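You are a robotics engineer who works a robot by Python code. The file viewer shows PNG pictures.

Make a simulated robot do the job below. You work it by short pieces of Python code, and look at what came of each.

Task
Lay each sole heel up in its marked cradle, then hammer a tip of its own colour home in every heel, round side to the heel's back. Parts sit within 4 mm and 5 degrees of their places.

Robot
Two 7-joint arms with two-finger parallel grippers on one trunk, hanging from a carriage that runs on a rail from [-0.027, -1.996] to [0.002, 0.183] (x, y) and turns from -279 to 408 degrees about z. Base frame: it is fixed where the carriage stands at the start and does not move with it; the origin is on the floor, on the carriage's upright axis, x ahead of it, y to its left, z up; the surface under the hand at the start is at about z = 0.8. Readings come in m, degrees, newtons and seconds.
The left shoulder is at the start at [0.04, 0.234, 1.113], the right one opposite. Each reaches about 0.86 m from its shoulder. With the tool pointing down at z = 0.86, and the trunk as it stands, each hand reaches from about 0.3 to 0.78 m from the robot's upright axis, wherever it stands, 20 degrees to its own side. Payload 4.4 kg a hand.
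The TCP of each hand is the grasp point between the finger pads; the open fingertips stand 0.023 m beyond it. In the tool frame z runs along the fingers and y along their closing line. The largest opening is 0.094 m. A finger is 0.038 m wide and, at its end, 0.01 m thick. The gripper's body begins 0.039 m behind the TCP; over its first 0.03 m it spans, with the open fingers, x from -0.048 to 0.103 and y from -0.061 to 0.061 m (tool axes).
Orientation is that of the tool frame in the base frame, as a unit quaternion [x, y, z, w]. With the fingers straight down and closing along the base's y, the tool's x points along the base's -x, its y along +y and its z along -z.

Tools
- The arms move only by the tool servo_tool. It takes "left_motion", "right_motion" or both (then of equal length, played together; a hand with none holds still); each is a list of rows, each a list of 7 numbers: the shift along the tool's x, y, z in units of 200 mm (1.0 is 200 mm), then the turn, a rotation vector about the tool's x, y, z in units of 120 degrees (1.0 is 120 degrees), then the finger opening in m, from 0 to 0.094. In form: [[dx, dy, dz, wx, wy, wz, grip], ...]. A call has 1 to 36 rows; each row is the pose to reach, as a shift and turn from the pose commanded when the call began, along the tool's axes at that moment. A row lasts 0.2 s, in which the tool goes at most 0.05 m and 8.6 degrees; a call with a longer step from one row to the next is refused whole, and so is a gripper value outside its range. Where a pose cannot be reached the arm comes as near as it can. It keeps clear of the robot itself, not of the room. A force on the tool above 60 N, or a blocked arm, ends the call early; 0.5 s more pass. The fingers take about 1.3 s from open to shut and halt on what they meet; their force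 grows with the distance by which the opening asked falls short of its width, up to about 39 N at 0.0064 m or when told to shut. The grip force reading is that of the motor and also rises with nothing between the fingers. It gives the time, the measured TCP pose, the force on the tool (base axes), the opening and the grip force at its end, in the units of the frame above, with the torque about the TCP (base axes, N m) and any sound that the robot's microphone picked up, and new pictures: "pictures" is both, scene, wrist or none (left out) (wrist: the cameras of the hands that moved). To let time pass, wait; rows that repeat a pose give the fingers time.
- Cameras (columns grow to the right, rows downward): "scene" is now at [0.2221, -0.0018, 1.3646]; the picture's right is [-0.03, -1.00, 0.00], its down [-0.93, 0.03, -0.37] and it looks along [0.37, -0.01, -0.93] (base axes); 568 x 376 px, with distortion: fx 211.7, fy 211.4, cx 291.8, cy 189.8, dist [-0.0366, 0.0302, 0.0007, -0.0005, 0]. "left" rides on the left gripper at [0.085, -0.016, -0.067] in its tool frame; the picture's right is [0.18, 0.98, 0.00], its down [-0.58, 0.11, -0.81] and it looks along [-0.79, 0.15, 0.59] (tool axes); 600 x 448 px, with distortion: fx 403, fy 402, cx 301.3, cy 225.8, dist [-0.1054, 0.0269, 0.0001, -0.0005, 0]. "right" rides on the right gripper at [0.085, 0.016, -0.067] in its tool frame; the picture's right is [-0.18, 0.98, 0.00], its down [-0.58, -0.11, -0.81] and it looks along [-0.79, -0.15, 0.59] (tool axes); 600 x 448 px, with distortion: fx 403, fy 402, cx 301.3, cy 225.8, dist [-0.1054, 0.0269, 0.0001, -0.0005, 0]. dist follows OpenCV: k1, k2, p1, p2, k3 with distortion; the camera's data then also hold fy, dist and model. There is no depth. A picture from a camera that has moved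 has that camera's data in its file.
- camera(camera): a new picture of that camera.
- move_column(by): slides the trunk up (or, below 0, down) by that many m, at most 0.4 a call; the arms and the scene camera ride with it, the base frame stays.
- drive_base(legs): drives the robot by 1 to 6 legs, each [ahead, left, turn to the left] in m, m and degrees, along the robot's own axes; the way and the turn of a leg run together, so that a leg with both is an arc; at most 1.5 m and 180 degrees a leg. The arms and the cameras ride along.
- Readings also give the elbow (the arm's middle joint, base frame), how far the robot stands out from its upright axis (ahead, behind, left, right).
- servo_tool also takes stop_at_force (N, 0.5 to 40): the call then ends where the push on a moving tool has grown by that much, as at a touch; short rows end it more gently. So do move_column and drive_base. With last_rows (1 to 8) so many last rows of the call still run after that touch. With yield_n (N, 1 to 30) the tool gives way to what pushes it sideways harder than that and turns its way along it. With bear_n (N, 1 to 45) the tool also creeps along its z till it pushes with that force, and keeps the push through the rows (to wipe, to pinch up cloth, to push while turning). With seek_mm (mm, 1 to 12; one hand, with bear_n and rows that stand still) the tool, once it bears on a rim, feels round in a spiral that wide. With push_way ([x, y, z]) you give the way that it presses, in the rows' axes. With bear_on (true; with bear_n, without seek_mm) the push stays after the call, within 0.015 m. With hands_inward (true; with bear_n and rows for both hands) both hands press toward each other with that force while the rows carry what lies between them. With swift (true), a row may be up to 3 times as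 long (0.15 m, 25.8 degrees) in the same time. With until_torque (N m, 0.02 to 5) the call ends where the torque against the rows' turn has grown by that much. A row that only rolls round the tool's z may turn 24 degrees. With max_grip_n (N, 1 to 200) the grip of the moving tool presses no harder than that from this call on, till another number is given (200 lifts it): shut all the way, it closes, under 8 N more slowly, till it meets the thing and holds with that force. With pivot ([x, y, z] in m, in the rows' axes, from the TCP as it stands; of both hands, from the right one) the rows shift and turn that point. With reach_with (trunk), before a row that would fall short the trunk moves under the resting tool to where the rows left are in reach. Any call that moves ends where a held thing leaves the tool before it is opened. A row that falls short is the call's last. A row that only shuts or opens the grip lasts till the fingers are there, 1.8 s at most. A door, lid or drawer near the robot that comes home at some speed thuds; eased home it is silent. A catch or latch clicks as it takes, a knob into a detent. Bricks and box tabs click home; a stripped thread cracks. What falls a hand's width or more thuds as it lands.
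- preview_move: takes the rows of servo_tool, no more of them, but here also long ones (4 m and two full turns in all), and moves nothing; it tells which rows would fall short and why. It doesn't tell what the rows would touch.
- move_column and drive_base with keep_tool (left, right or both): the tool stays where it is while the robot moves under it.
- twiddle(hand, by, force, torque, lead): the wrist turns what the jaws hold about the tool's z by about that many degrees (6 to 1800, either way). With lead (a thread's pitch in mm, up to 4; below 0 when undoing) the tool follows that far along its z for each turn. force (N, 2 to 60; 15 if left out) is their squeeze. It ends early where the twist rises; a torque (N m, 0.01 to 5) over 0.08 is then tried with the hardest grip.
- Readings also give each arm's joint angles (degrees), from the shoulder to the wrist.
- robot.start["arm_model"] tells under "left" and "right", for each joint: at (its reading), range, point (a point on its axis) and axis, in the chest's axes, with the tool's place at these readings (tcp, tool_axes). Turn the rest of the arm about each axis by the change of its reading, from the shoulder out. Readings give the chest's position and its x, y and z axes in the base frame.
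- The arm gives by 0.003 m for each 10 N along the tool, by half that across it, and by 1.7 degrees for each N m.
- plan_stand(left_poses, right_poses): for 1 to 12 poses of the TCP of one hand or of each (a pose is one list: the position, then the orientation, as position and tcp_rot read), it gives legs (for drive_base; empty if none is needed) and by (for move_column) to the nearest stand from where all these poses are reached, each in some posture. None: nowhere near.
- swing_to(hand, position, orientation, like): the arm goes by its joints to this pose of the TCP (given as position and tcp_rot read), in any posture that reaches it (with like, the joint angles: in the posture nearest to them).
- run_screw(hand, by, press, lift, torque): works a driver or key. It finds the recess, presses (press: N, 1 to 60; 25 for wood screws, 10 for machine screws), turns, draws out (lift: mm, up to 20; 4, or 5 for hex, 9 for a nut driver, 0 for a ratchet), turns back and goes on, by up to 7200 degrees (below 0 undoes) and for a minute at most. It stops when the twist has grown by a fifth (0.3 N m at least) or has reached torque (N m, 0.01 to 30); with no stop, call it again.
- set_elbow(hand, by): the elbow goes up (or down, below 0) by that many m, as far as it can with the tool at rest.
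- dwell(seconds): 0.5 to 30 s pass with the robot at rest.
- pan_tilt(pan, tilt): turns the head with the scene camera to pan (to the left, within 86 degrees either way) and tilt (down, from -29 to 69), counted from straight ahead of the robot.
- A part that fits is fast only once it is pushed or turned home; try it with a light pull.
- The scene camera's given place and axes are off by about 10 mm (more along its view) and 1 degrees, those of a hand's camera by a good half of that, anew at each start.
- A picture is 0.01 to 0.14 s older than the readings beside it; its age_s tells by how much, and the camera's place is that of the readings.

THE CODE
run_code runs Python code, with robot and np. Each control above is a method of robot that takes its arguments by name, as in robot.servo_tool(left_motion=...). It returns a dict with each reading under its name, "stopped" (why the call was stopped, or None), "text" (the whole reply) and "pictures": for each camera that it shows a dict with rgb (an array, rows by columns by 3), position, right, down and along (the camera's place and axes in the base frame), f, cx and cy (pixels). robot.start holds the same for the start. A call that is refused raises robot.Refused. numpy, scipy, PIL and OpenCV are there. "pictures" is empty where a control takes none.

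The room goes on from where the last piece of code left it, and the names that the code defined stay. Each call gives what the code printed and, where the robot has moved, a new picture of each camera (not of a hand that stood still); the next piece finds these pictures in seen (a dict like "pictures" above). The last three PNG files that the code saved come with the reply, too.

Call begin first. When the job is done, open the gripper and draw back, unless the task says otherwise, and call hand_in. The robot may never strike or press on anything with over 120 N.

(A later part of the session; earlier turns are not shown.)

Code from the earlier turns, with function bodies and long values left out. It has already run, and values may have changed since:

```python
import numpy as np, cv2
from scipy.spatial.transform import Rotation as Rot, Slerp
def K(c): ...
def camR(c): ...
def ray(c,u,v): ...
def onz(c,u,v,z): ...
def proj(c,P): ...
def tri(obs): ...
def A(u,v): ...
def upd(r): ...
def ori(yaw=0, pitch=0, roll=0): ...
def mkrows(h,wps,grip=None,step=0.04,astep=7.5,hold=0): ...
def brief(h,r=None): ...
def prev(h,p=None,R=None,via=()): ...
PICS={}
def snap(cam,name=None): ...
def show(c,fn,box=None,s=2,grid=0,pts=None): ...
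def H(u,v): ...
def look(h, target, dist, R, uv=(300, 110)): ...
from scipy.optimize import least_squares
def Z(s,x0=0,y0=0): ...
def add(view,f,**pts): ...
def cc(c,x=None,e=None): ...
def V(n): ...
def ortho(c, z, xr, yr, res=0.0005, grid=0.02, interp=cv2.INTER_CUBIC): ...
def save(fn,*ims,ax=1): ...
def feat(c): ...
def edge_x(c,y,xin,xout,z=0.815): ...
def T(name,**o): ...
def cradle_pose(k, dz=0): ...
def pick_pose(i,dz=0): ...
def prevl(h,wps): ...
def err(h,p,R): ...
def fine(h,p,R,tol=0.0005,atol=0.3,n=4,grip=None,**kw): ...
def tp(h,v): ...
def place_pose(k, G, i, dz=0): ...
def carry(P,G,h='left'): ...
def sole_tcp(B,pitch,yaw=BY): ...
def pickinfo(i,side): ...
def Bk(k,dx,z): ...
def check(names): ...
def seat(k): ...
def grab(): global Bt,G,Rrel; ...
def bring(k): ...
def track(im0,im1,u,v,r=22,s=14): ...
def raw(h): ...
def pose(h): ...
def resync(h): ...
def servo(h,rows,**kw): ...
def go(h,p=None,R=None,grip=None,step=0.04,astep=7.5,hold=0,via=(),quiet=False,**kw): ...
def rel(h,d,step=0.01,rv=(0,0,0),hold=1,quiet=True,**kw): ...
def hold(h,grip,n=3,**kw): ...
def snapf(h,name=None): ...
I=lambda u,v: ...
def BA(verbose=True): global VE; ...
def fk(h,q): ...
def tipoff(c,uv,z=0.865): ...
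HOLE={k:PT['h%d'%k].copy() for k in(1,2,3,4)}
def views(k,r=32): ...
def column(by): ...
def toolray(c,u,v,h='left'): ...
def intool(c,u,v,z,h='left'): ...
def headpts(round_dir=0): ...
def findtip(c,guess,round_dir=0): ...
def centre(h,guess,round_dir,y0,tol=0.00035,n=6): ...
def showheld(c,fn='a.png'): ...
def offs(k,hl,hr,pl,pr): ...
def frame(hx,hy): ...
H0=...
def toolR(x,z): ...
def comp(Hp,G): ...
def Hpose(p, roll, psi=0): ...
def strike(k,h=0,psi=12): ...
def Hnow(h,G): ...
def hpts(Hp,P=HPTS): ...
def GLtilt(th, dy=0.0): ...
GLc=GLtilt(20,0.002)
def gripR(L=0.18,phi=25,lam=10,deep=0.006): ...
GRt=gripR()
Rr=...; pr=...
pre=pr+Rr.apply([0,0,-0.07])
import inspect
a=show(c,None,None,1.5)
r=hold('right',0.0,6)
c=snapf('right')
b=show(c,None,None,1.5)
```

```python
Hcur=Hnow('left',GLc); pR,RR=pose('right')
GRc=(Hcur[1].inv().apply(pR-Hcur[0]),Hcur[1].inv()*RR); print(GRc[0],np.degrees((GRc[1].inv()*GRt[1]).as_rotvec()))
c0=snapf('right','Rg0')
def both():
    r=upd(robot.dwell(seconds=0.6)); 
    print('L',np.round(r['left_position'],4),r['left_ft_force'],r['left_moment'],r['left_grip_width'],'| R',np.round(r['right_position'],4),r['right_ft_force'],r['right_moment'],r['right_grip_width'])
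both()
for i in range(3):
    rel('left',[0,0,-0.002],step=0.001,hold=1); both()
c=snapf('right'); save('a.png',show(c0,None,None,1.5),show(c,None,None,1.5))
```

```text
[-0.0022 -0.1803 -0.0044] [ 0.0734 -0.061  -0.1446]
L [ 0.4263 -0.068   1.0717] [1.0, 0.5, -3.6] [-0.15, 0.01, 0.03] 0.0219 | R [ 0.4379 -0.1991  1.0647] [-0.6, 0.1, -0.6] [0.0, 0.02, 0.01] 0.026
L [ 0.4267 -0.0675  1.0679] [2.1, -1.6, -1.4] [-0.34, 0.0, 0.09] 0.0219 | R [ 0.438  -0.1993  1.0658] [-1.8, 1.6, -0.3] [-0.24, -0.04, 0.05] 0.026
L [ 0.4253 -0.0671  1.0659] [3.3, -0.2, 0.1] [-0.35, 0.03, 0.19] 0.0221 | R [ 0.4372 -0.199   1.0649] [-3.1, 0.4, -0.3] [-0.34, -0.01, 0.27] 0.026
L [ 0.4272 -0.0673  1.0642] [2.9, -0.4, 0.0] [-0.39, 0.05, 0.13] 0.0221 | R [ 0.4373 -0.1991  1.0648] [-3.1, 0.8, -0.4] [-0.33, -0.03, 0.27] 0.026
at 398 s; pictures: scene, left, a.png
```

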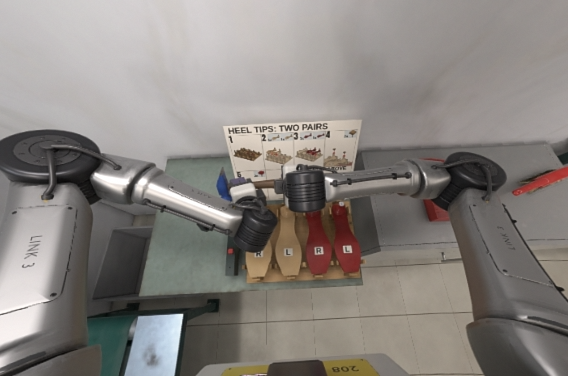

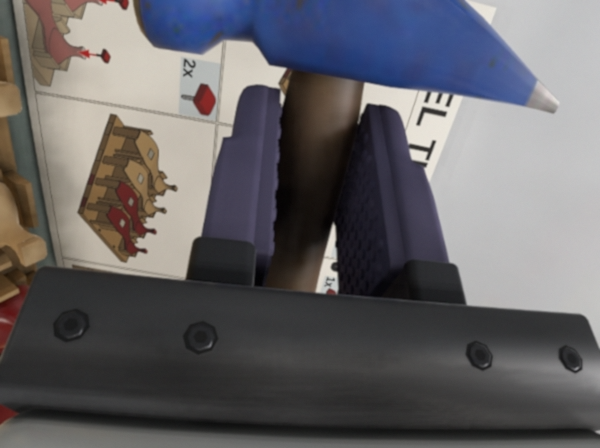

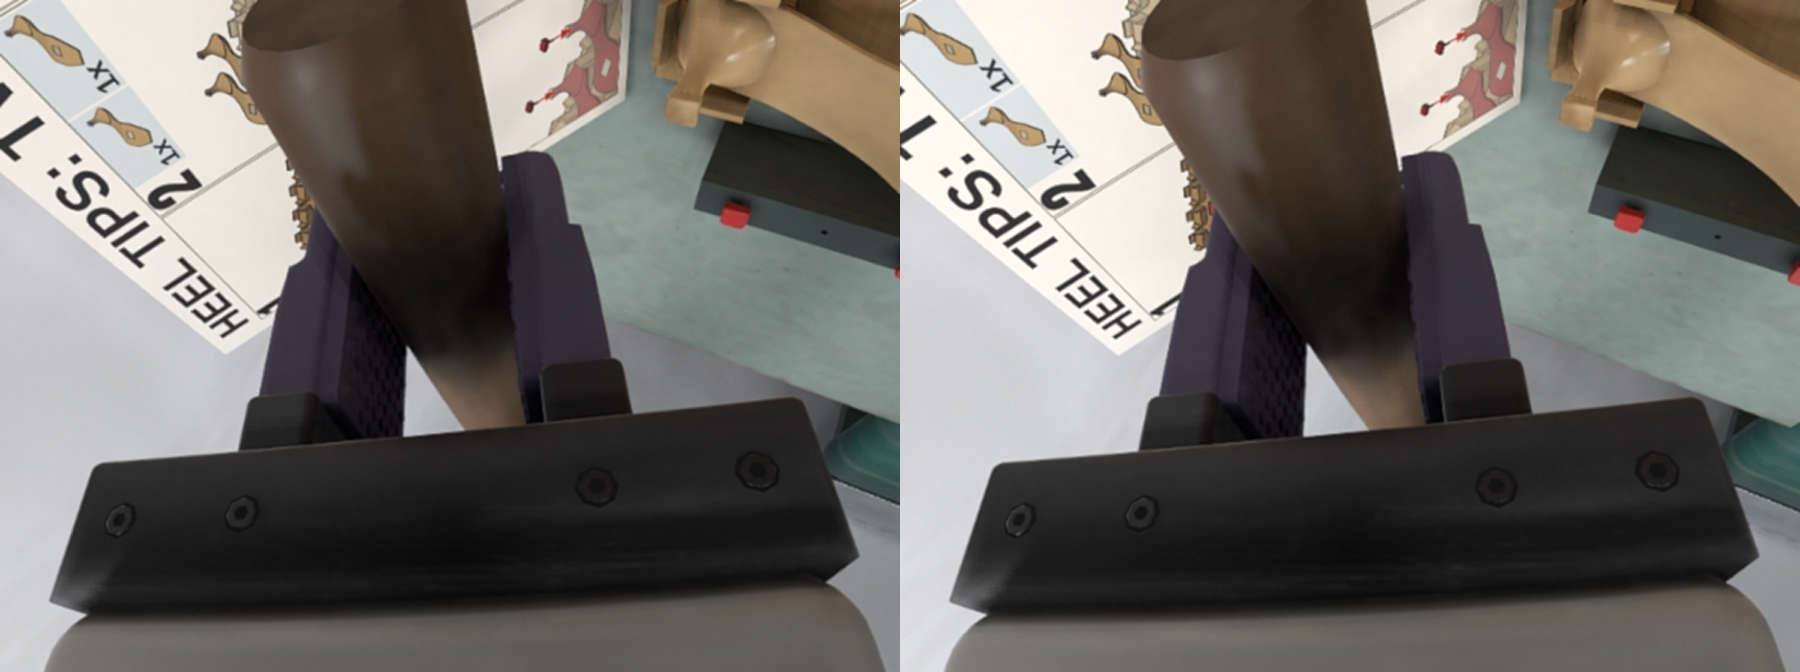

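```python
def both(t=1.0):
    r=upd(robot.dwell(seconds=t)); out=''
    for h in ('left','right'):
        R=pose(h)[1]; out+=f"{h[0].upper()} {np.round(r[h+'_position'],4)} F{r[h+'_ft_force']} M{r[h+'_moment']} Mt{np.round(R.inv().apply(r[h+'_moment']),2)} w{r[h+'_grip_width']} | "
    print(out); return r
both(2)
for i in range(4):
    rel('left',[0,0,0.002],step=0.001,hold=1); both()
c=snapf('right'); save('a.png',show(c0,None,None,1.5),show(c,None,None,1.5))
```

```text
L [ 0.4272 -0.0673  1.0642] F[3.4, -0.4, -0.5] M[-0.44, 0.05, 0.11] Mt[ 0.19 -0.16 -0.38] w0.0221 | R [ 0.4373 -0.1991  1.0648] F[-2.4, 0.7, 0.6] M[-0.29, -0.01, 0.25] Mt[-0.05  0.13 -0.36] w0.026 | 
L [ 0.4266 -0.0677  1.0668] F[3.4, -0.3, -0.9] M[-0.34, 0.01, 0.15] Mt[ 0.14 -0.07 -0.34] w0.0221 | R [ 0.4372 -0.199   1.0652] F[-2.3, 1.5, -0.4] M[-0.27, 0.0, 0.27] Mt[-0.06  0.1  -0.36] w0.026 | 
L [ 0.4277 -0.0662  1.0681] F[3.5, -1.6, -3.2] M[-0.22, -0.06, 0.09] Mt[ 0.02 -0.05 -0.24] w0.0221 | R [ 0.4378 -0.1984  1.0651] F[-2.8, 2.4, 0.1] M[-0.14, 0.06, 0.24] Mt[-0.11  0.   -0.26] w0.026 | 
L [ 0.4268 -0.0676  1.068 ] F[2.5, -1.6, -4.8] M[-0.1, -0.03, 0.19] Mt[ 0.04  0.1  -0.19] w0.0221 | R [ 0.4384 -0.1991  1.0661] F[-2.5, 1.7, -0.3] M[-0.08, 0.06, 0.18] Mt[-0.09 -0.02 -0.18] w0.026 | 
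L [ 0.4265 -0.0672  1.0702] F[2.2, -0.5, -6.6] M[0.03, -0.04, 0.12] Mt[-0.02  0.12 -0.06] w0.0221 | R [ 0.4382 -0.1975  1.0668] F[-1.6, 0.2, 0.9] M[0.06, 0.08, 0.21] Mt[-0.11 -0.16 -0.14] w0.0258 |
at 407 s; pictures: scene, left, a.png
```

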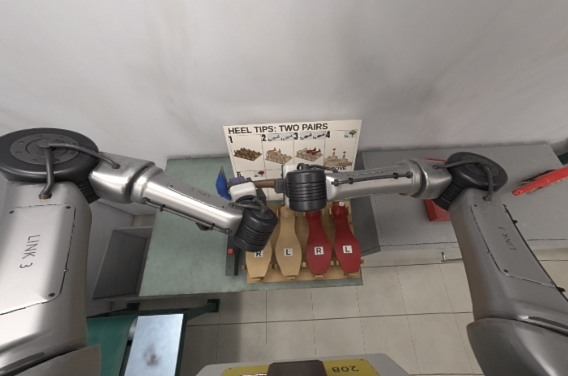

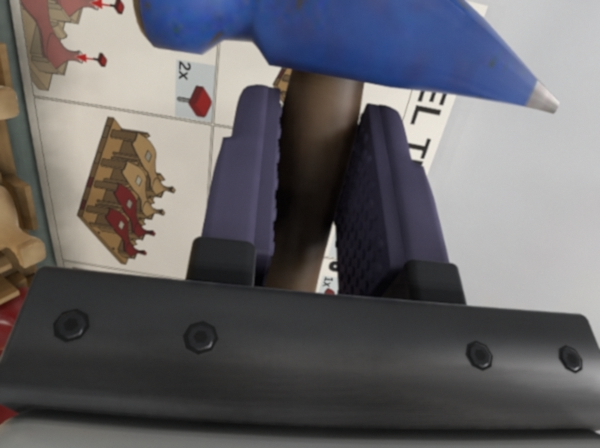

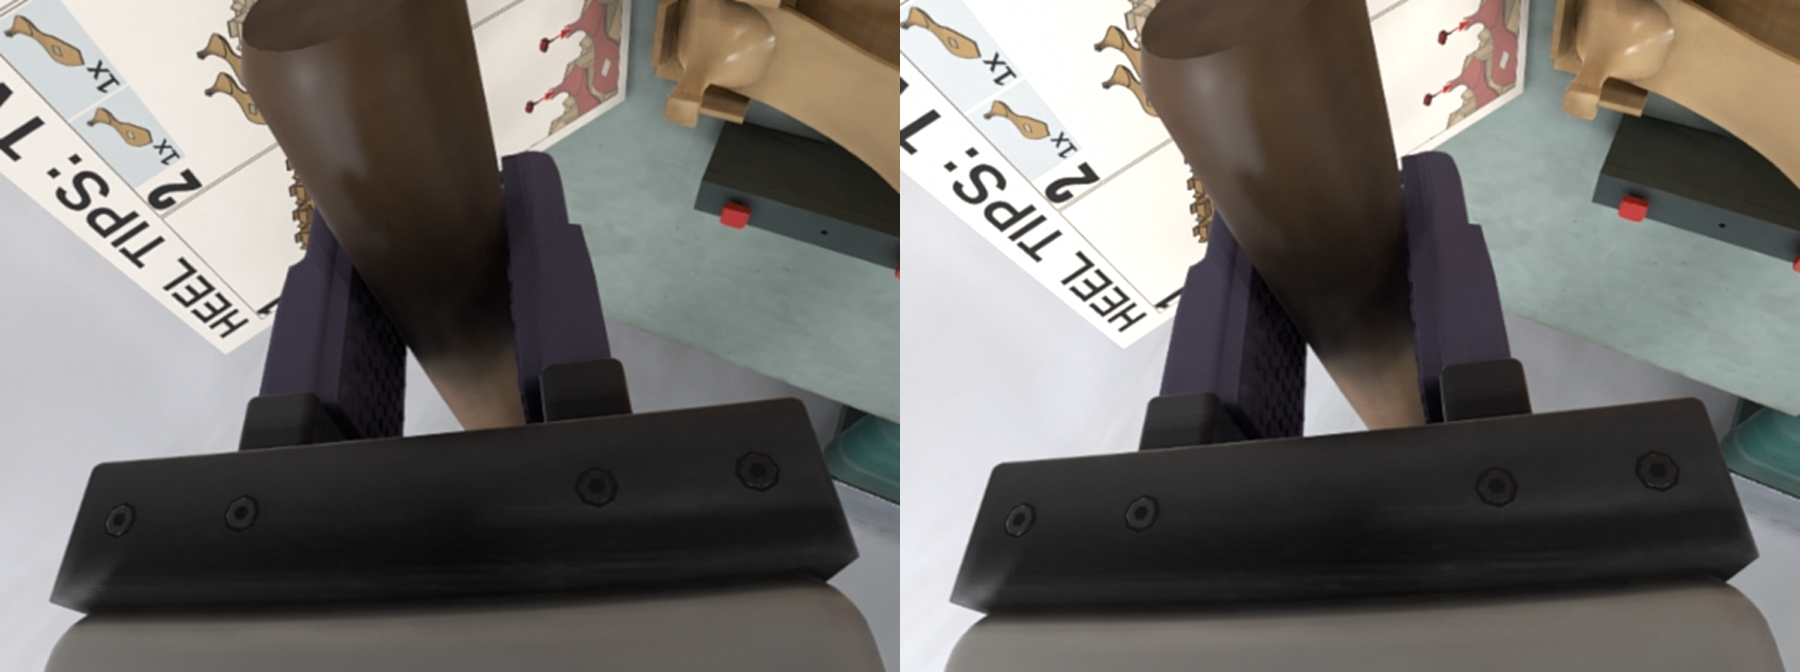

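```python
cL0=snapf('left','Lg0')
rel('left',[0.001,0,-0.0005],step=0.001,hold=1); both(0.5)
hold('right',0.06,5); brief('left')
go('right',pre,Rr,0.06,step=0.02)
both(0.5)
c=snapf('left','Lg1'); d=snapf('right')
save('a.png',show(c,None,None,1.5,0,proj(c,hpts(Hnow('left',GLc)))),show(d,None,None,1.5,0,proj(d,hpts(Hnow('left',GLc)))))
print(list(PICS.keys()))
print(robot.start['arm_model']['left'])
```

```text
L [ 0.4277 -0.0676  1.0722] F[1.7, 0.9, -8.2] M[0.18, -0.03, 0.07] Mt[-0.07  0.16  0.09] w0.022 | R [ 0.4386 -0.1979  1.0673] F[-2.3, -1.1, 3.8] M[0.07, 0.08, 0.16] Mt[-0.1  -0.14 -0.09] w0.0258 | 
right t 410.1 p [ 0.4377 -0.2003  1.0653] z [ 0.4923  0.1725 -0.8532] x [ 0.0836 -0.985  -0.151 ] F [0.1, -0.6, -1.1] M [0.0, 0.0, 0.0] w 0.0603 gf 0.0 q [67.9, 24.6, -85.9, 122.8, 39.5, -88.6, 2.5]  
left t 410.1 p [ 0.4277 -0.0672  1.0712] z [ 0.7683  0.3469 -0.5378] x [-0.2859  0.9379  0.1965] F [0.6, -0.3, -4.0] M [-0.13, 0.07, 0.0] w 0.022 gf 39.1 q [86.4, 24.1, -116.8, 131.5, 28.2, -114.0, 30.4]  
right t 411.4 p [ 0.4026 -0.2131  1.1248] z [ 0.4926  0.1743 -0.8526] x [ 0.0874 -0.9847 -0.1508] F [0.5, 0.5, -0.2] M [-0.03, 0.03, 0.03] w 0.0603 gf 0.1 q [71.8, 25.5, -81.2, 132.5, 46.3, -96.9, 6.3]  
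L [ 0.4276 -0.0679  1.0716] F[0.1, 0.4, -4.8] M[-0.12, 0.02, -0.02] Mt[ 0.05 -0.09 -0.07] w0.022 | R [ 0.4022 -0.2129  1.1245] F[-0.2, -0.9, -1.0] M[0.01, 0.02, -0.02] Mt[-0.02  0.    0.03] w0.0603 | 
['L1', 'R1', 'L2', 'L3', 'L4', 'T1', 'T2', 'C1', 'C2', 'C3', 'D1', 'D3', 'S0', 'E1', 'E2', 'E3', 'P2', 'G2', 'V1', 'Sx', 'W1', 'W2', 'W3', 'W4', 'P4', 'W5', 'W6', 'V2', 'P3', 'W7', 'W8', 'V3', 'X1', 'P1', 'W9', 'W10', 'V4', 'T3', 'T4', 'T5', 'T6', 'T7', 'T8', 'I1', 'I2', 'J1', 'T5b', 'T8b', 'M1', 'M2', 'M3', 'M4', 'Sh1', 'K1', 'K0', 'K2', 'Rg0', 'Lg0', 'Lg1']
{'at': [86.15, 63.61, -59.33, 115.66, 100.92, -115.17, 54.06], 'range': [[-66.0, 170.0], [-23.0, 147.0], [-147.0, 147.0], [2.0, 144.0], [-164.0, 164.0], [-115.0, 115.0], [-172.0, 172.0]], 'point': [[0.04, 0.1614, 0.0], [0.04, 0.2344, 0.0], [0.0898, 0.335, -0.0033], [0.2312, 0.5579, 0.0031], [0.31, 0.5016, 0.0528], [0.4277, 0.3395, 0.1468], [0.4276, 0.3395, 0.0918]], 'axis': [[0.0, -1.0, 0.0], [0.0671, 0.0, 0.9977], [-0.4435, -0.8958, 0.0298], [0.3981, -0.2267, -0.8889], [-0.5317, 0.7325, -0.425], [-0.8094, -0.5873, 0.0003], [0.0004, 0.0, 1.0]], 'slides': [False, False, False, False, False, False, False], 'tcp': [0.4276, 0.3395, -0.0152], 'tool_axes': [[-1.0, -0.0005, 0.0004], [-0.0005, 1.0, 0.0], [-0.0004, 0.0, -1.0]]}
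at 412 s; pictures: scene, right, a.png
```

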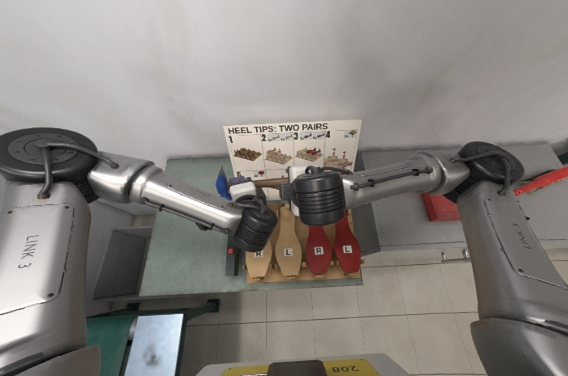

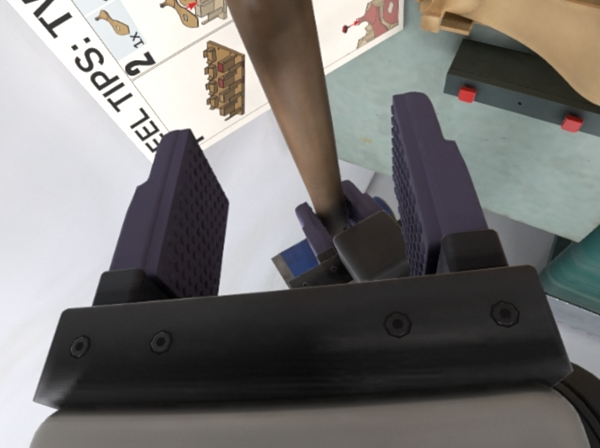

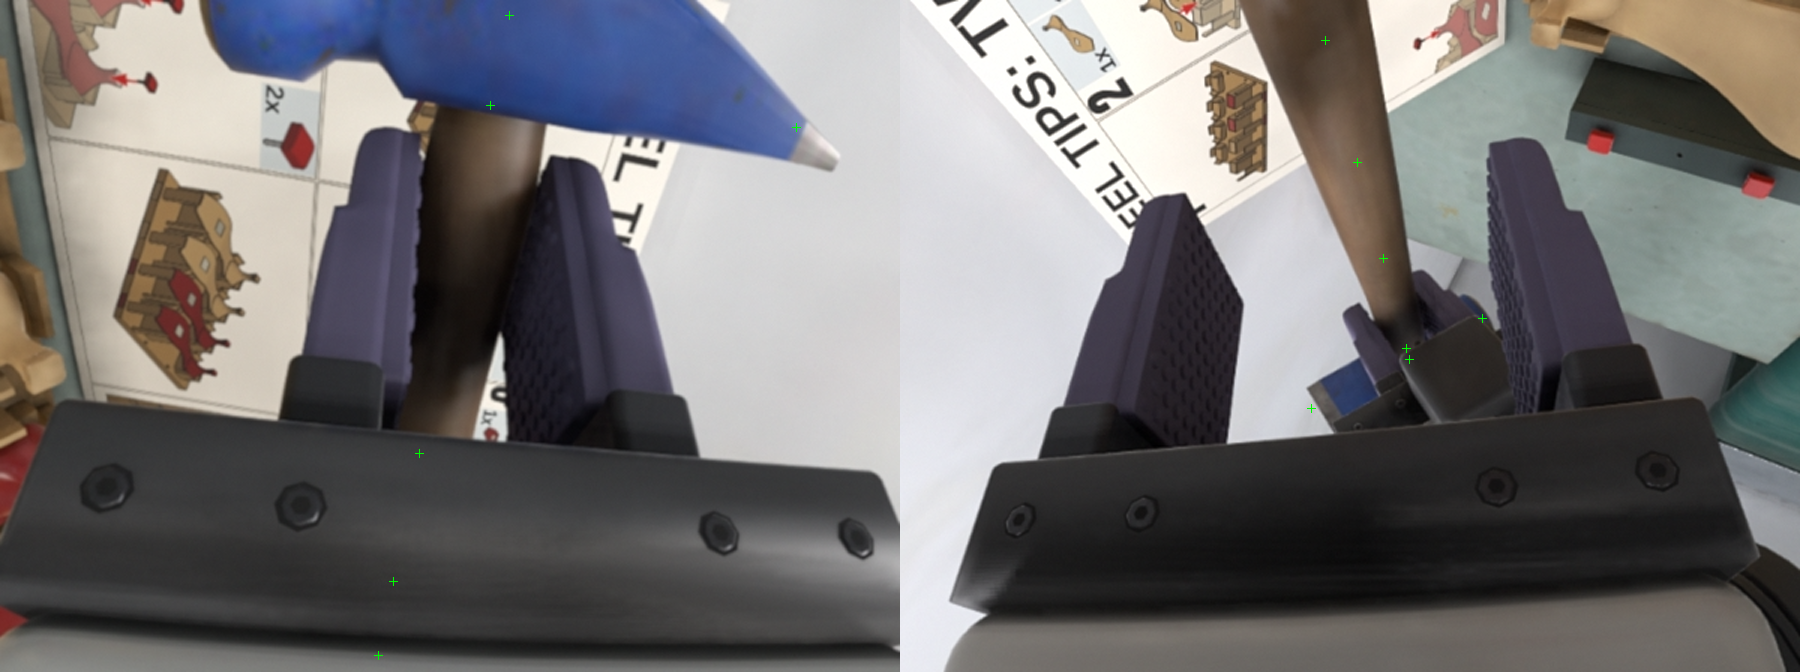

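```python
go('right',[0.36,-0.36,1.14],ori(90,45),0.06,step=0.04) if False else None
print(prev('right',[0.38,-0.36,1.14],Rr))
for n in ['V1','V2','V3','V4','Sx','X1','I1','J1','K0','K1','K2','M1','M2','M3','M4','Sh1']:
    c=PICS[n]; print(n,np.round(c['position'],3),np.round(c['along'],2))
print(np.round(ori(90,30).as_matrix(),2))
ims=[show(PICS[n],None,None,1) for n in ['V1','V4','Sx','X1','I1','J1']]
ims=[cv2.resize(i,(600,448)) for i in ims]
save('a.png',np.concatenate(ims[:3],1),np.concatenate(ims[3:],1),ax=0)
```

```text
right hand would fall short: row 3 (row 3: joint 4 at its end (1 is at the shoulder); short by 0.03 m and 0.0 degrees; the last pose is in reach with the trunk moved by 0.1 m; with reach_with the robot looks for a place from which the rows are in reach)
{'stopped': None, 'text': 'right hand would fall short: row 3 (row 3: joint 4 at its end (1 is at the shoulder); short by 0.03 m and 0.0 degrees; the last pose is in reach with the trunk moved by 0.1 m; with reach_with the robot looks for a place from which the rows are in reach)', 'right hand would fall short': 'row 3 (row 3: joint 4 at its end (1 is at the shoulder); short by 0.03 m and 0.0 degrees; the last pose is in reach with the trunk moved by 0.1 m; with reach_with the robot looks for a place from which the rows are in reach)', 'pictures': {}}
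V1 [ 0.309 -0.64   1.08 ] [ 0.15  0.9  -0.41]
V2 [ 0.312 -0.458  1.08 ] [ 0.15  0.9  -0.42]
V3 [ 0.306 -0.548  1.076] [ 0.15  0.9  -0.42]
V4 [ 0.393 -0.617  0.931] [ 0.15  0.98 -0.11]
Sx [ 0.219 -0.193  1.476] [ 0.37 -0.01 -0.93]
X1 [0.451 0.219 1.065] [ 0.66 -0.46 -0.59]
I1 [ 0.401 -0.408  0.949] [ 0.15  0.98 -0.12]
J1 [0.43  0.058 0.882] [ 0.15 -0.99  0.04]
K0 [ 0.219 -0.193  1.552] [ 0.37 -0.01 -0.93]
K1 [ 0.363 -0.439  1.16 ] [ 0.35  0.88 -0.31]
K2 [ 0.364 -0.309  1.161] [ 0.35  0.88 -0.31]
M1 [0.243 0.243 1.026] [ 0.23  0.15 -0.96]
M2 [0.219 0.384 0.981] [ 0.15 -0.74 -0.66]
M3 [0.219 0.166 1.025] [ 0.15 -0.39 -0.91]
M4 [0.413 0.283 0.958] [-0.78 -0.44 -0.44]
Sh1 [ 0.219 -0.193  1.549] [ 0.37 -0.01 -0.93]
[[-0.   -1.    0.  ]
 [-0.87  0.    0.5 ]
 [-0.5   0.   -0.87]]
at 412 s; pictures: scene, a.png
```

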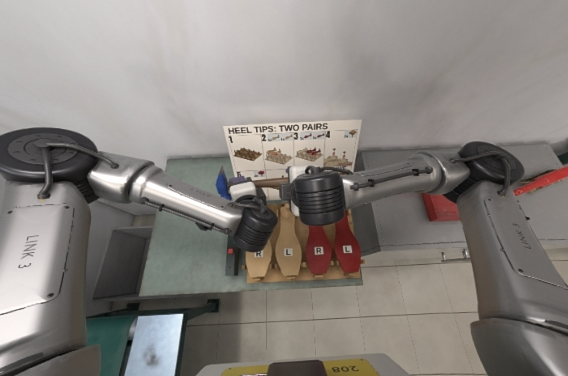

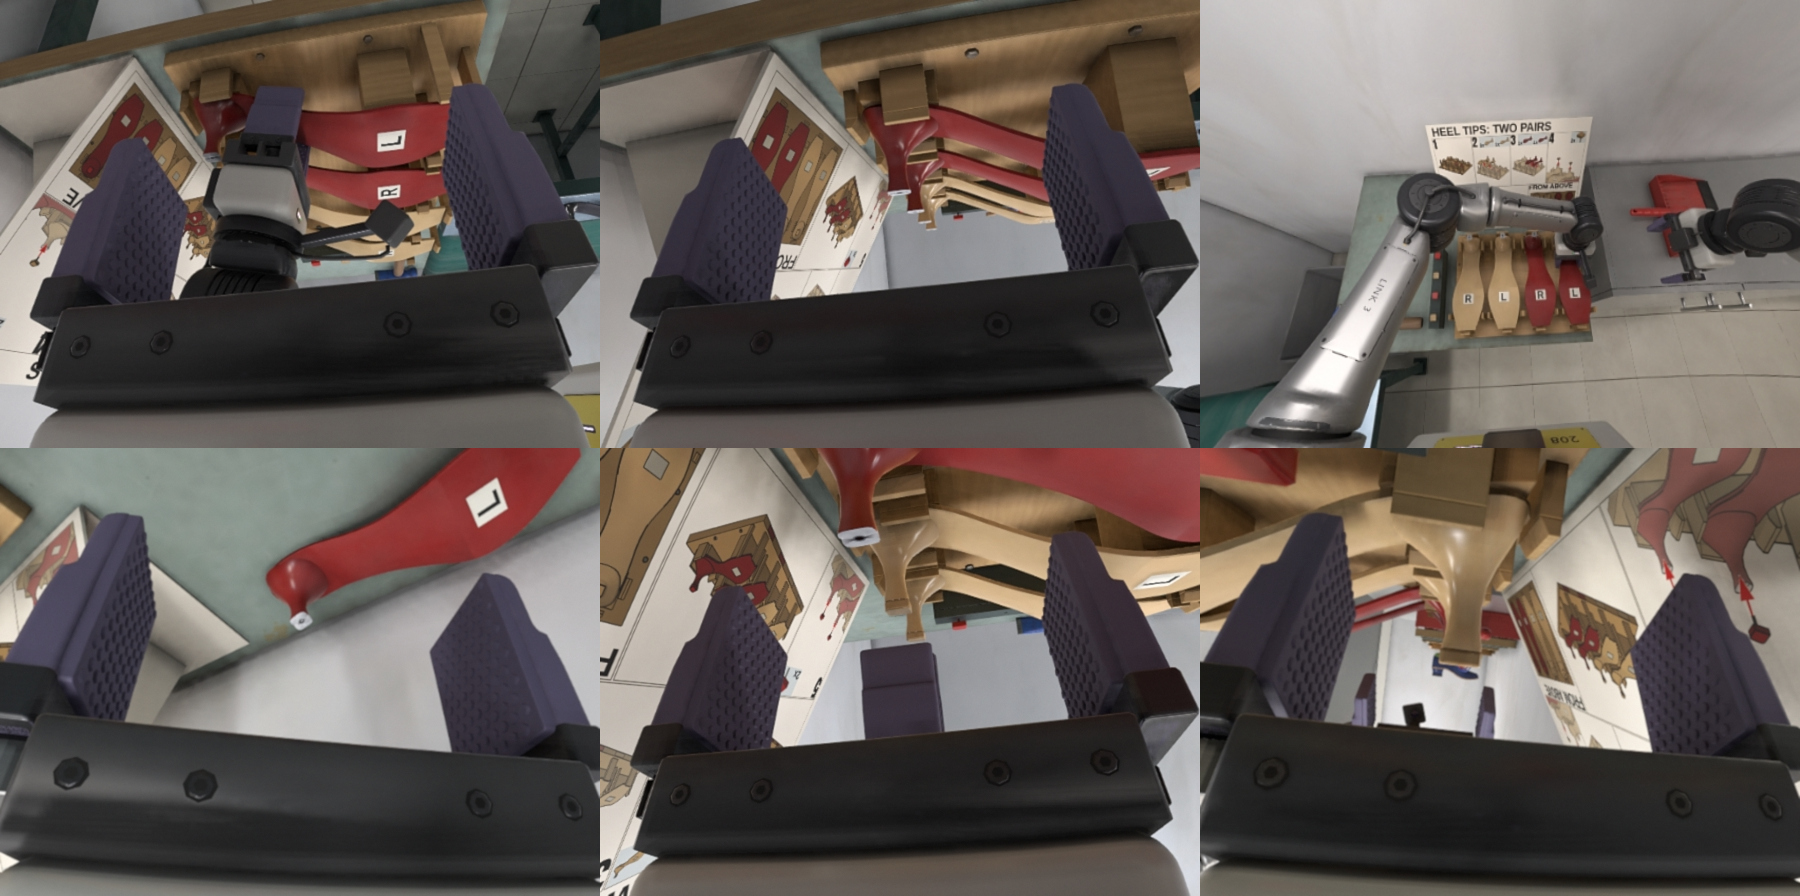

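```python
def plane(c,o,ex,ey,nx,ny,s=0.0004):
    X,Y=np.meshgrid(np.arange(nx),np.arange(ny)); P=np.array(o)+X.reshape(-1,1)*s*np.array(ex)+Y.reshape(-1,1)*s*np.array(ey)
    uv=proj(c,P).astype('f4'); return cv2.remap(c['rgb'],uv[:,0].reshape(ny,nx),uv[:,1].reshape(ny,nx),cv2.INTER_CUBIC)
c=cc(PICS['V4']); s=0.0002
im=plane(c,[0.26,-0.374,0.92],[1,0,0],[0,0,-1],1100,600,s)
for x in np.arange(0.28,0.48,0.02):
    X=int((x-0.26)/s); cv2.line(im,(X,0),(X,600),(0,255,255),1); cv2.putText(im,'%.2f'%x,(X+2,14),0,.45,(255,255,0),1)
for z in np.arange(0.81,0.92,0.01):
    Y=int((0.92-z)/s); cv2.line(im,(0,Y),(1100,Y),(0,255,255),1); cv2.putText(im,'%.2f'%z,(2,Y-2),0,.45,(255,255,0),1)
save('b.png',im)
print(prev('right',[0.44,-0.40,1.10],ori(90,30))['text'])
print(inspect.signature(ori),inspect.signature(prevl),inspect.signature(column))
```

```text
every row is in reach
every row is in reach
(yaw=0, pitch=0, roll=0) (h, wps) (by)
at 412 s; pictures: scene, b.png
```

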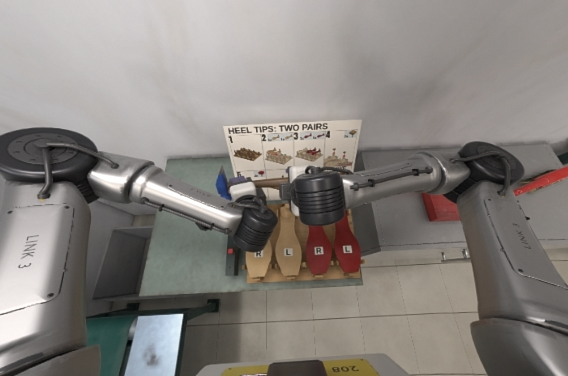

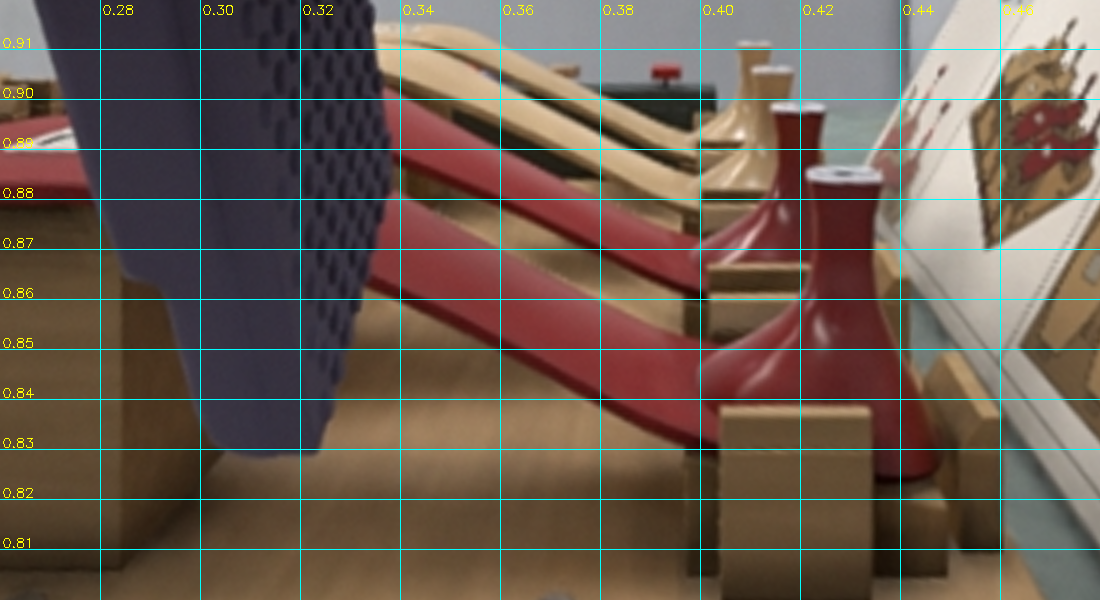

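```python
go('right',[0.44,-0.40,1.10],ori(90,30),0.09,via=[([0.42,-0.30,1.13],Rr)])
c=snapf('right','Gs1'); save('a.png',show(c,None,(150,60,450,300),4,20))
AM=robot.start['arm_model']
def fk(h,q,all=False):
    m=AM[h]; R=np.eye(3); t=np.zeros(3); pts=[]
    for i in range(7):
        a=np.array(m['axis'][i]); a=a/np.linalg.norm(a); p=np.array(m['point'][i]); pts.append(R@p+t)
        Q=Rot.from_rotvec(a*np.radians(q[i]-m['at'][i])).as_matrix()
        t=t+R@(p-Q@p); R=R@Q
    P=R@np.array(m['tcp'])+t; M=R@np.array(m['tool_axes']).T
    return (P,M,np.array(pts)) if all else (P,M)
r=both(0.5)
q=r['left_joint angles']; P,M,pts=fk('left',q,True); CH=np.array(r['chest position']); print(P+CH,pose('left')[0],np.round(M-pose('left')[1].as_matrix(),3),pts+CH,r['left_elbow'])
```

```text
right t 413.9 p [ 0.44   -0.4001  1.1005] z [-0.0005  0.5008 -0.8656] x [ 0.0018 -0.8656 -0.5008] F [-0.7, -0.7, -0.3] M [0.03, -0.02, 0.01] w 0.0898 gf 0.1 q [64.3, 59.8, -70.1, 118.7, 95.2, -68.9, -37.0]  
L [ 0.4277 -0.0678  1.0715] F[0.1, 0.2, -5.0] M[-0.14, 0.02, 0.01] Mt[ 0.06 -0.07 -0.11] w0.022 | R [ 0.44   -0.3999  1.1016] F[-1.1, 0.1, -1.1] M[0.02, -0.02, -0.01] Mt[ 0.02 -0.02 -0.  ] w0.0898 | 
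[ 0.4269 -0.0669  1.0718] [ 0.4277 -0.0672  1.0712] [[ 0.002  0.001 -0.   ]
 [ 0.001 -0.001 -0.002]
 [ 0.    -0.001 -0.001]] [[ 0.0375 -0.0293  1.3099]
 [ 0.0375  0.0437  1.3099]
 [ 0.1398  0.0896  1.3033]
 [ 0.3891  0.1712  1.273 ]
 [ 0.3805  0.072   1.229 ]
 [ 0.3025 -0.1229  1.1591]
 [ 0.3447 -0.1038  1.1295]] [0.3886, 0.1683, 1.273]
at 414 s; pictures: scene, right, a.png
```

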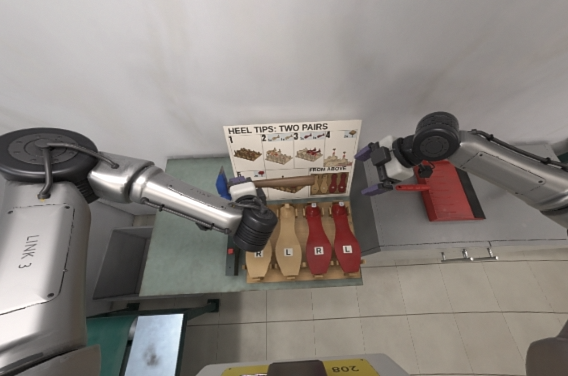

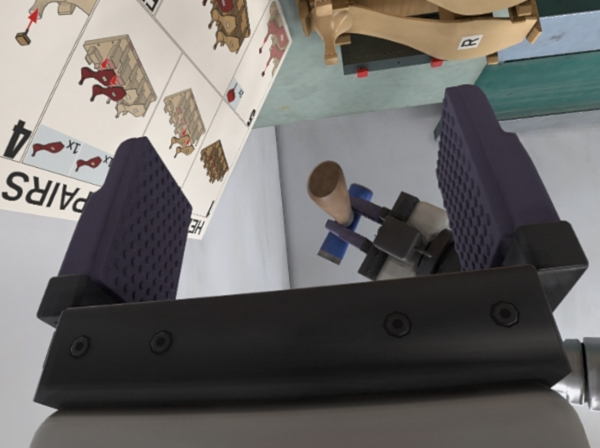

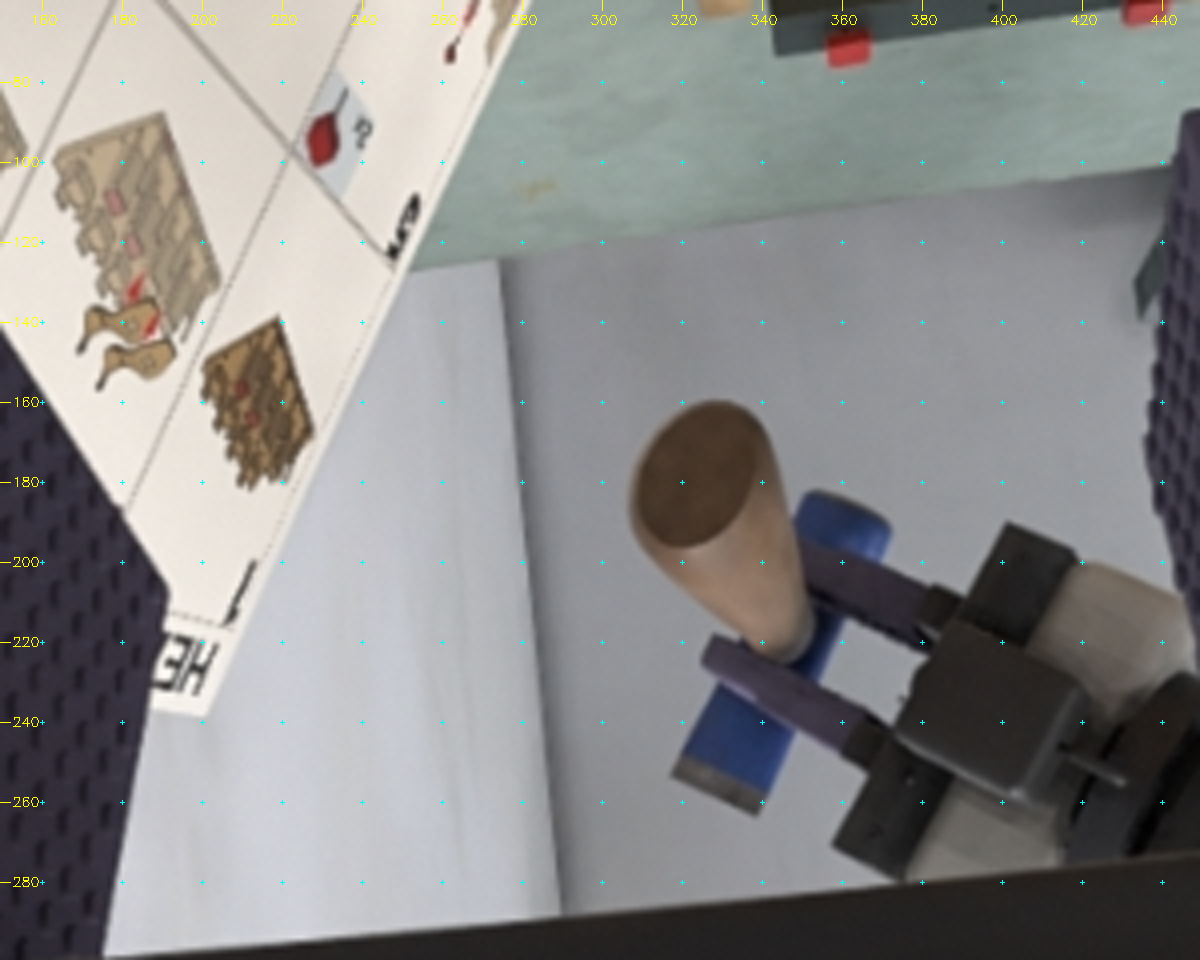

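```python
pL,RL=pose('left'); c=cc(PICS['Gs1'])
P=np.array([[x,y,z] for x in(-0.017,) for y in(-0.052,0.052) for z in(-0.039,-0.057,-0.09)]+[[-0.019,y,0.023] for y in (-0.013,0.013)])
HP=np.array([[0.0455,0,0],[0.0455,0,0.015],[0.0455,0,-0.015],[0,-0.245,0],[-0.06,0,0]])
save('a.png',show(c,None,(290,140,470,300),6,20,np.r_[proj(c,pL+RL.apply(P)),proj(c,hpts(Hnow('left',GLc),HP))]))
lo=np.array(AM['left']['range'])[:,0]; hi=np.array(AM['left']['range'])[:,1]
def ik(h,p,R,ch,q0,head=0):
    lo,hi=np.array(AM[h]['range']).T; Rh=Rot.from_euler('z',head,degrees=True)
    pt=Rh.inv().apply(p-ch); Mt=(Rh.inv()*R).as_matrix()
    def f(q):
        P,M=fk(h,q); return np.r_[(P-pt)*1000,Rot.from_matrix(M@Mt.T).as_rotvec()*300,0.5*((q-(lo+hi)/2)/((hi-lo)/2))**5]
    s=least_squares(f,np.clip(q0,lo+1,hi-1),bounds=(lo,hi)); return s.x,np.linalg.norm(s.fun[:6])
def sk(k,h=0,psi=45,tilt=8):
    # face centre on the tip; hammer leaned by tilt so that the hand's side rises
    Hp=Hpose([0,0,0],90,psi); d=Hp[1].apply([0,-0.065,-0.066]); d[2]=0; d/=np.linalg.norm(d)
    R=Rot.from_rotvec(np.cross(d,[0,0,1])*np.radians(tilt))*Hp[1]
    return HOLE[k]+[0,0,0.005+h]-R.apply([0.0455,0,0]),R
for psi in (0,20,40,60,80,100):
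    p,R=comp(sk(2,0,psi,6),GLc)
    for dy in (-0.1,0,0.1,0.2):
        out=''
        for cz in (1.1,1.3):
            q,e=ik('left',p,R,np.array([-0.004,HOLE[2][1]+dy,cz]),np.array([86,24,-116,131,28,-100,30.]))
            out+=f' cz{cz} e{e:.1f} {np.round(q).astype(int)}'
        print(psi,dy,out)
    print('   tcp',np.round(p,3),'z',np.round(R.apply([0,0,1]),2))
```

```text
0 -0.1  cz1.1 e0.0 [ 118  -15 -141  129   53 -112   82] cz1.3 e30.5 [  82   -8 -147  104   27 -115   72]
0 0  cz1.1 e0.0 [ 113  -21 -132  115   56 -114   71] cz1.3 e7.2 [  81  -23 -147   92   37 -115   71]
0 0.1  cz1.1 e29.1 [ 105  -23 -122  100   47 -115   54] cz1.3 e0.0 [ 20 -15 -72  73 -70 -93   0]
0 0.2  cz1.1 e34.5 [  50  -23  -84   82  -42 -115  -11] cz1.3 e35.6 [  34  -23  -90   60  -48 -102   10]
   tcp [ 0.419 -0.23   0.94 ] z [ 0.93  0.34 -0.1 ]
20 -0.1  cz1.1 e0.0 [  9   8 -46 139 -45 -74 -51] cz1.3 e0.0 [  1  19 -53 114 -66 -58 -11]
20 0  cz1.1 e0.0 [ 112  -15 -133  127   33 -113   66] cz1.3 e0.0 [  9   8 -65 103 -68 -68 -10]
20 0.1  cz1.1 e0.0 [ 27 -10 -70 111 -55 -90 -35] cz1.3 e0.0 [ 19  -4 -76  88 -66 -78  -5]
20 0.2  cz1.1 e0.0 [ 40 -21 -79  91 -48 -98 -21] cz1.3 e0.0 [ 28 -19 -86  67 -59 -84   4]
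   tcp [ 0.405 -0.223  0.94 ] z [ 1.   0.  -0.1]
40 -0.1  cz1.1 e6.0 [  96   25 -133  144  -20 -100   32] cz1.3 e0.0 [  7  33 -60 118 -59 -45  -5]
40 0  cz1.1 e0.0 [ 19  10 -58 136 -33 -71 -47] cz1.3 e0.0 [ 11  19 -66 111 -59 -50 -11]
40 0.1  cz1.1 e0.0 [ 30   0 -71 122 -38 -79 -36] cz1.3 e0.0 [ 20   7 -78  99 -59 -60  -8]
40 0.2  cz1.1 e0.0 [ 43 -11 -82 105 -36 -86 -23] cz1.3 e0.0 [ 28  -8 -86  82 -56 -67  -1]
   tcp [ 0.395 -0.212  0.94 ] z [ 0.94 -0.34 -0.1 ]
60 -0.1  cz1.1 e5.5 [  98   42 -136  144  -38  -68   30] cz1.3 e0.0 [  9  43 -59 118 -60 -22   3]
60 0  cz1.1 e0.0 [ 28  26 -60 139 -11 -56 -43] cz1.3 e0.0 [ 13  28 -64 114 -49 -28 -14]
60 0.1  cz1.1 e0.0 [ 38  13 -73 129 -19 -64 -34] cz1.3 e0.0 [ 19  15 -73 105 -50 -36 -14]
60 0.2  cz1.1 e0.0 [ 50   0 -84 114 -22 -70 -21] cz1.3 e0.0 [ 28   2 -84  91 -52 -45  -6]
   tcp [ 0.388 -0.198  0.94 ] z [ 0.76 -0.64 -0.1 ]
80 -0.1  cz1.1 e0.0 [ 25  55 -47 139  37 -20 -68] cz1.3 e0.0 [  37   53  -89  113 -105  -20   62]
80 0  cz1.1 e0.0 [ 29  35 -53 137  23 -35 -63] cz1.3 e0.0 [ 18  35 -64 112 -24  -5 -32]
80 0.1  cz1.1 e0.0 [ 39  21 -67 129   6 -42 -48] cz1.3 e0.0 [ 20  21 -67 105 -15 -12 -46]
80 0.2  cz1.1 e0.0 [ 52   9 -81 117  -7 -46 -29] cz1.3 e0.0 [ 29   9 -79  94 -40 -20 -16]
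   tcp [ 0.387 -0.182  0.94 ] z [ 0.5  -0.86 -0.1 ]
100 -0.1  cz1.1 e0.0 [ 33  58 -50 129 -58  25  33] cz1.3 e0.0 [  66   49 -121  105 -136  -35  101]
100 0  cz1.1 e0.0 [ 62  48 -86 129  65  -4 -87] cz1.3 e0.0 [  60   38 -113  105 -123  -25   88]
100 0.1  cz1.1 e0.0 [ 49  29 -70 123  49 -22 -79] cz1.3 e0.0 [  54   26 -103  100 -111  -16   75]
100 0.2  cz1.1 e0.0 [ 53  14 -76 113  32 -24 -64] cz1.3 e0.0 [ 35  12 -79  90 -73   6  22]
   tcp [ 0.391 -0.167  0.94 ] z [ 0.17 -0.98 -0.1 ]
at 414 s; pictures: a.png
```

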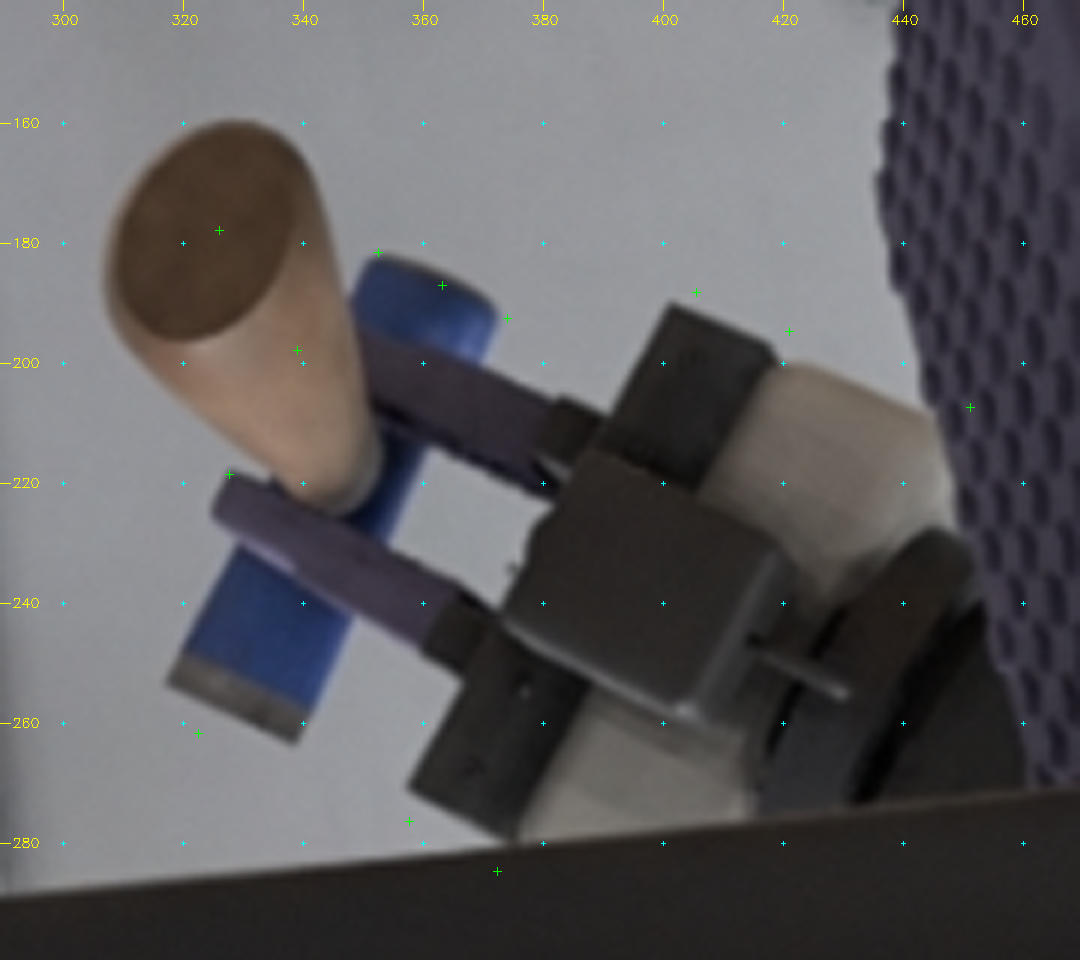

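```python
HA=Hpose([0.53,-0.02,1.07],80,35)
w=[comp(Hpose([0.50,-0.02,1.07],60,25),GLc),comp(HA,GLc)]
prevl('left',w)
go('left',*w[1],via=[w[0]],step=0.02,astep=4,hold=1)
c=snapf('left','Lg2'); d=snapf('right')
save('a.png',show(c,None,None,1.5,0,proj(c,hpts(Hnow('left',GLc)))),show(d,None,None,1.5,0,proj(d,hpts(Hnow('left',GLc)))))
```

```text
left every row is in reach
left t 417.3 p [ 0.4904 -0.0489  1.072 ] z [ 0.9544 -0.2493 -0.1645] x [0.2619 0.9633 0.0597] F [-0.1, 0.8, -4.2] M [-0.06, 0.14, 0.01] w 0.022 gf 39.2 q [84.2, 42.4, -125.1, 127.6, -25.9, -76.1, 22.0]
at 417 s; pictures: scene, left, a.png
```

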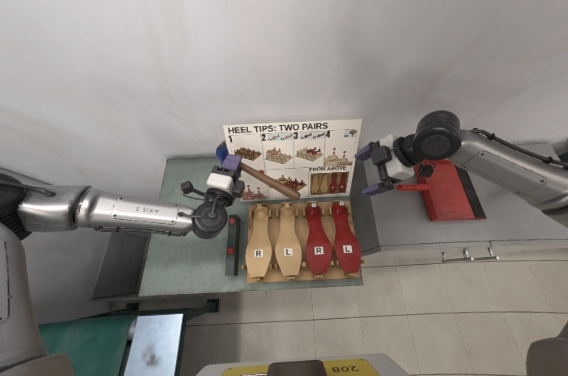

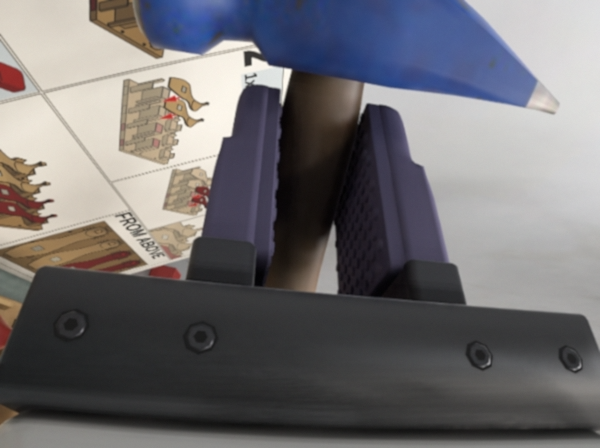

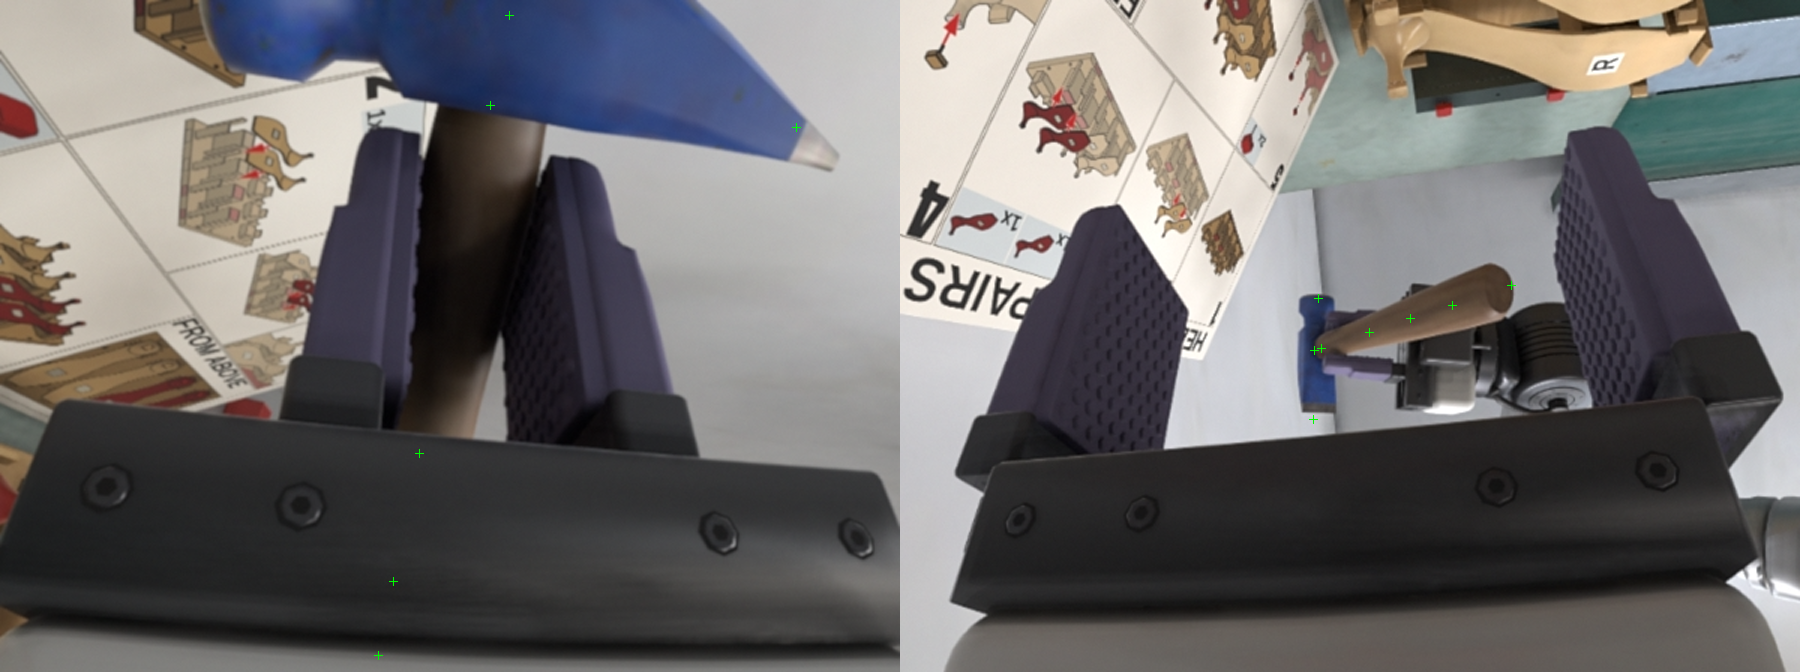

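```python
Hc=Hnow('left',GLc); hy=Hc[1].apply([0,1,0]); hy[2]=0; hy/=np.linalg.norm(hy)
pf=hpts(Hc,np.array([[0,-0.19,0]]))[0]+[0,0,0.002]; Rf=toolR(-hy,[0,0,-1]); print(pf)
prevl('right',[(pf+[0,-0.02,0.07],Rf),(pf+[0,0,0.06],Rf),(pf,Rf)])
```

```text
[ 0.4207 -0.1751  1.0715]
right every row is in reach
at 417 s; pictures: scene
```

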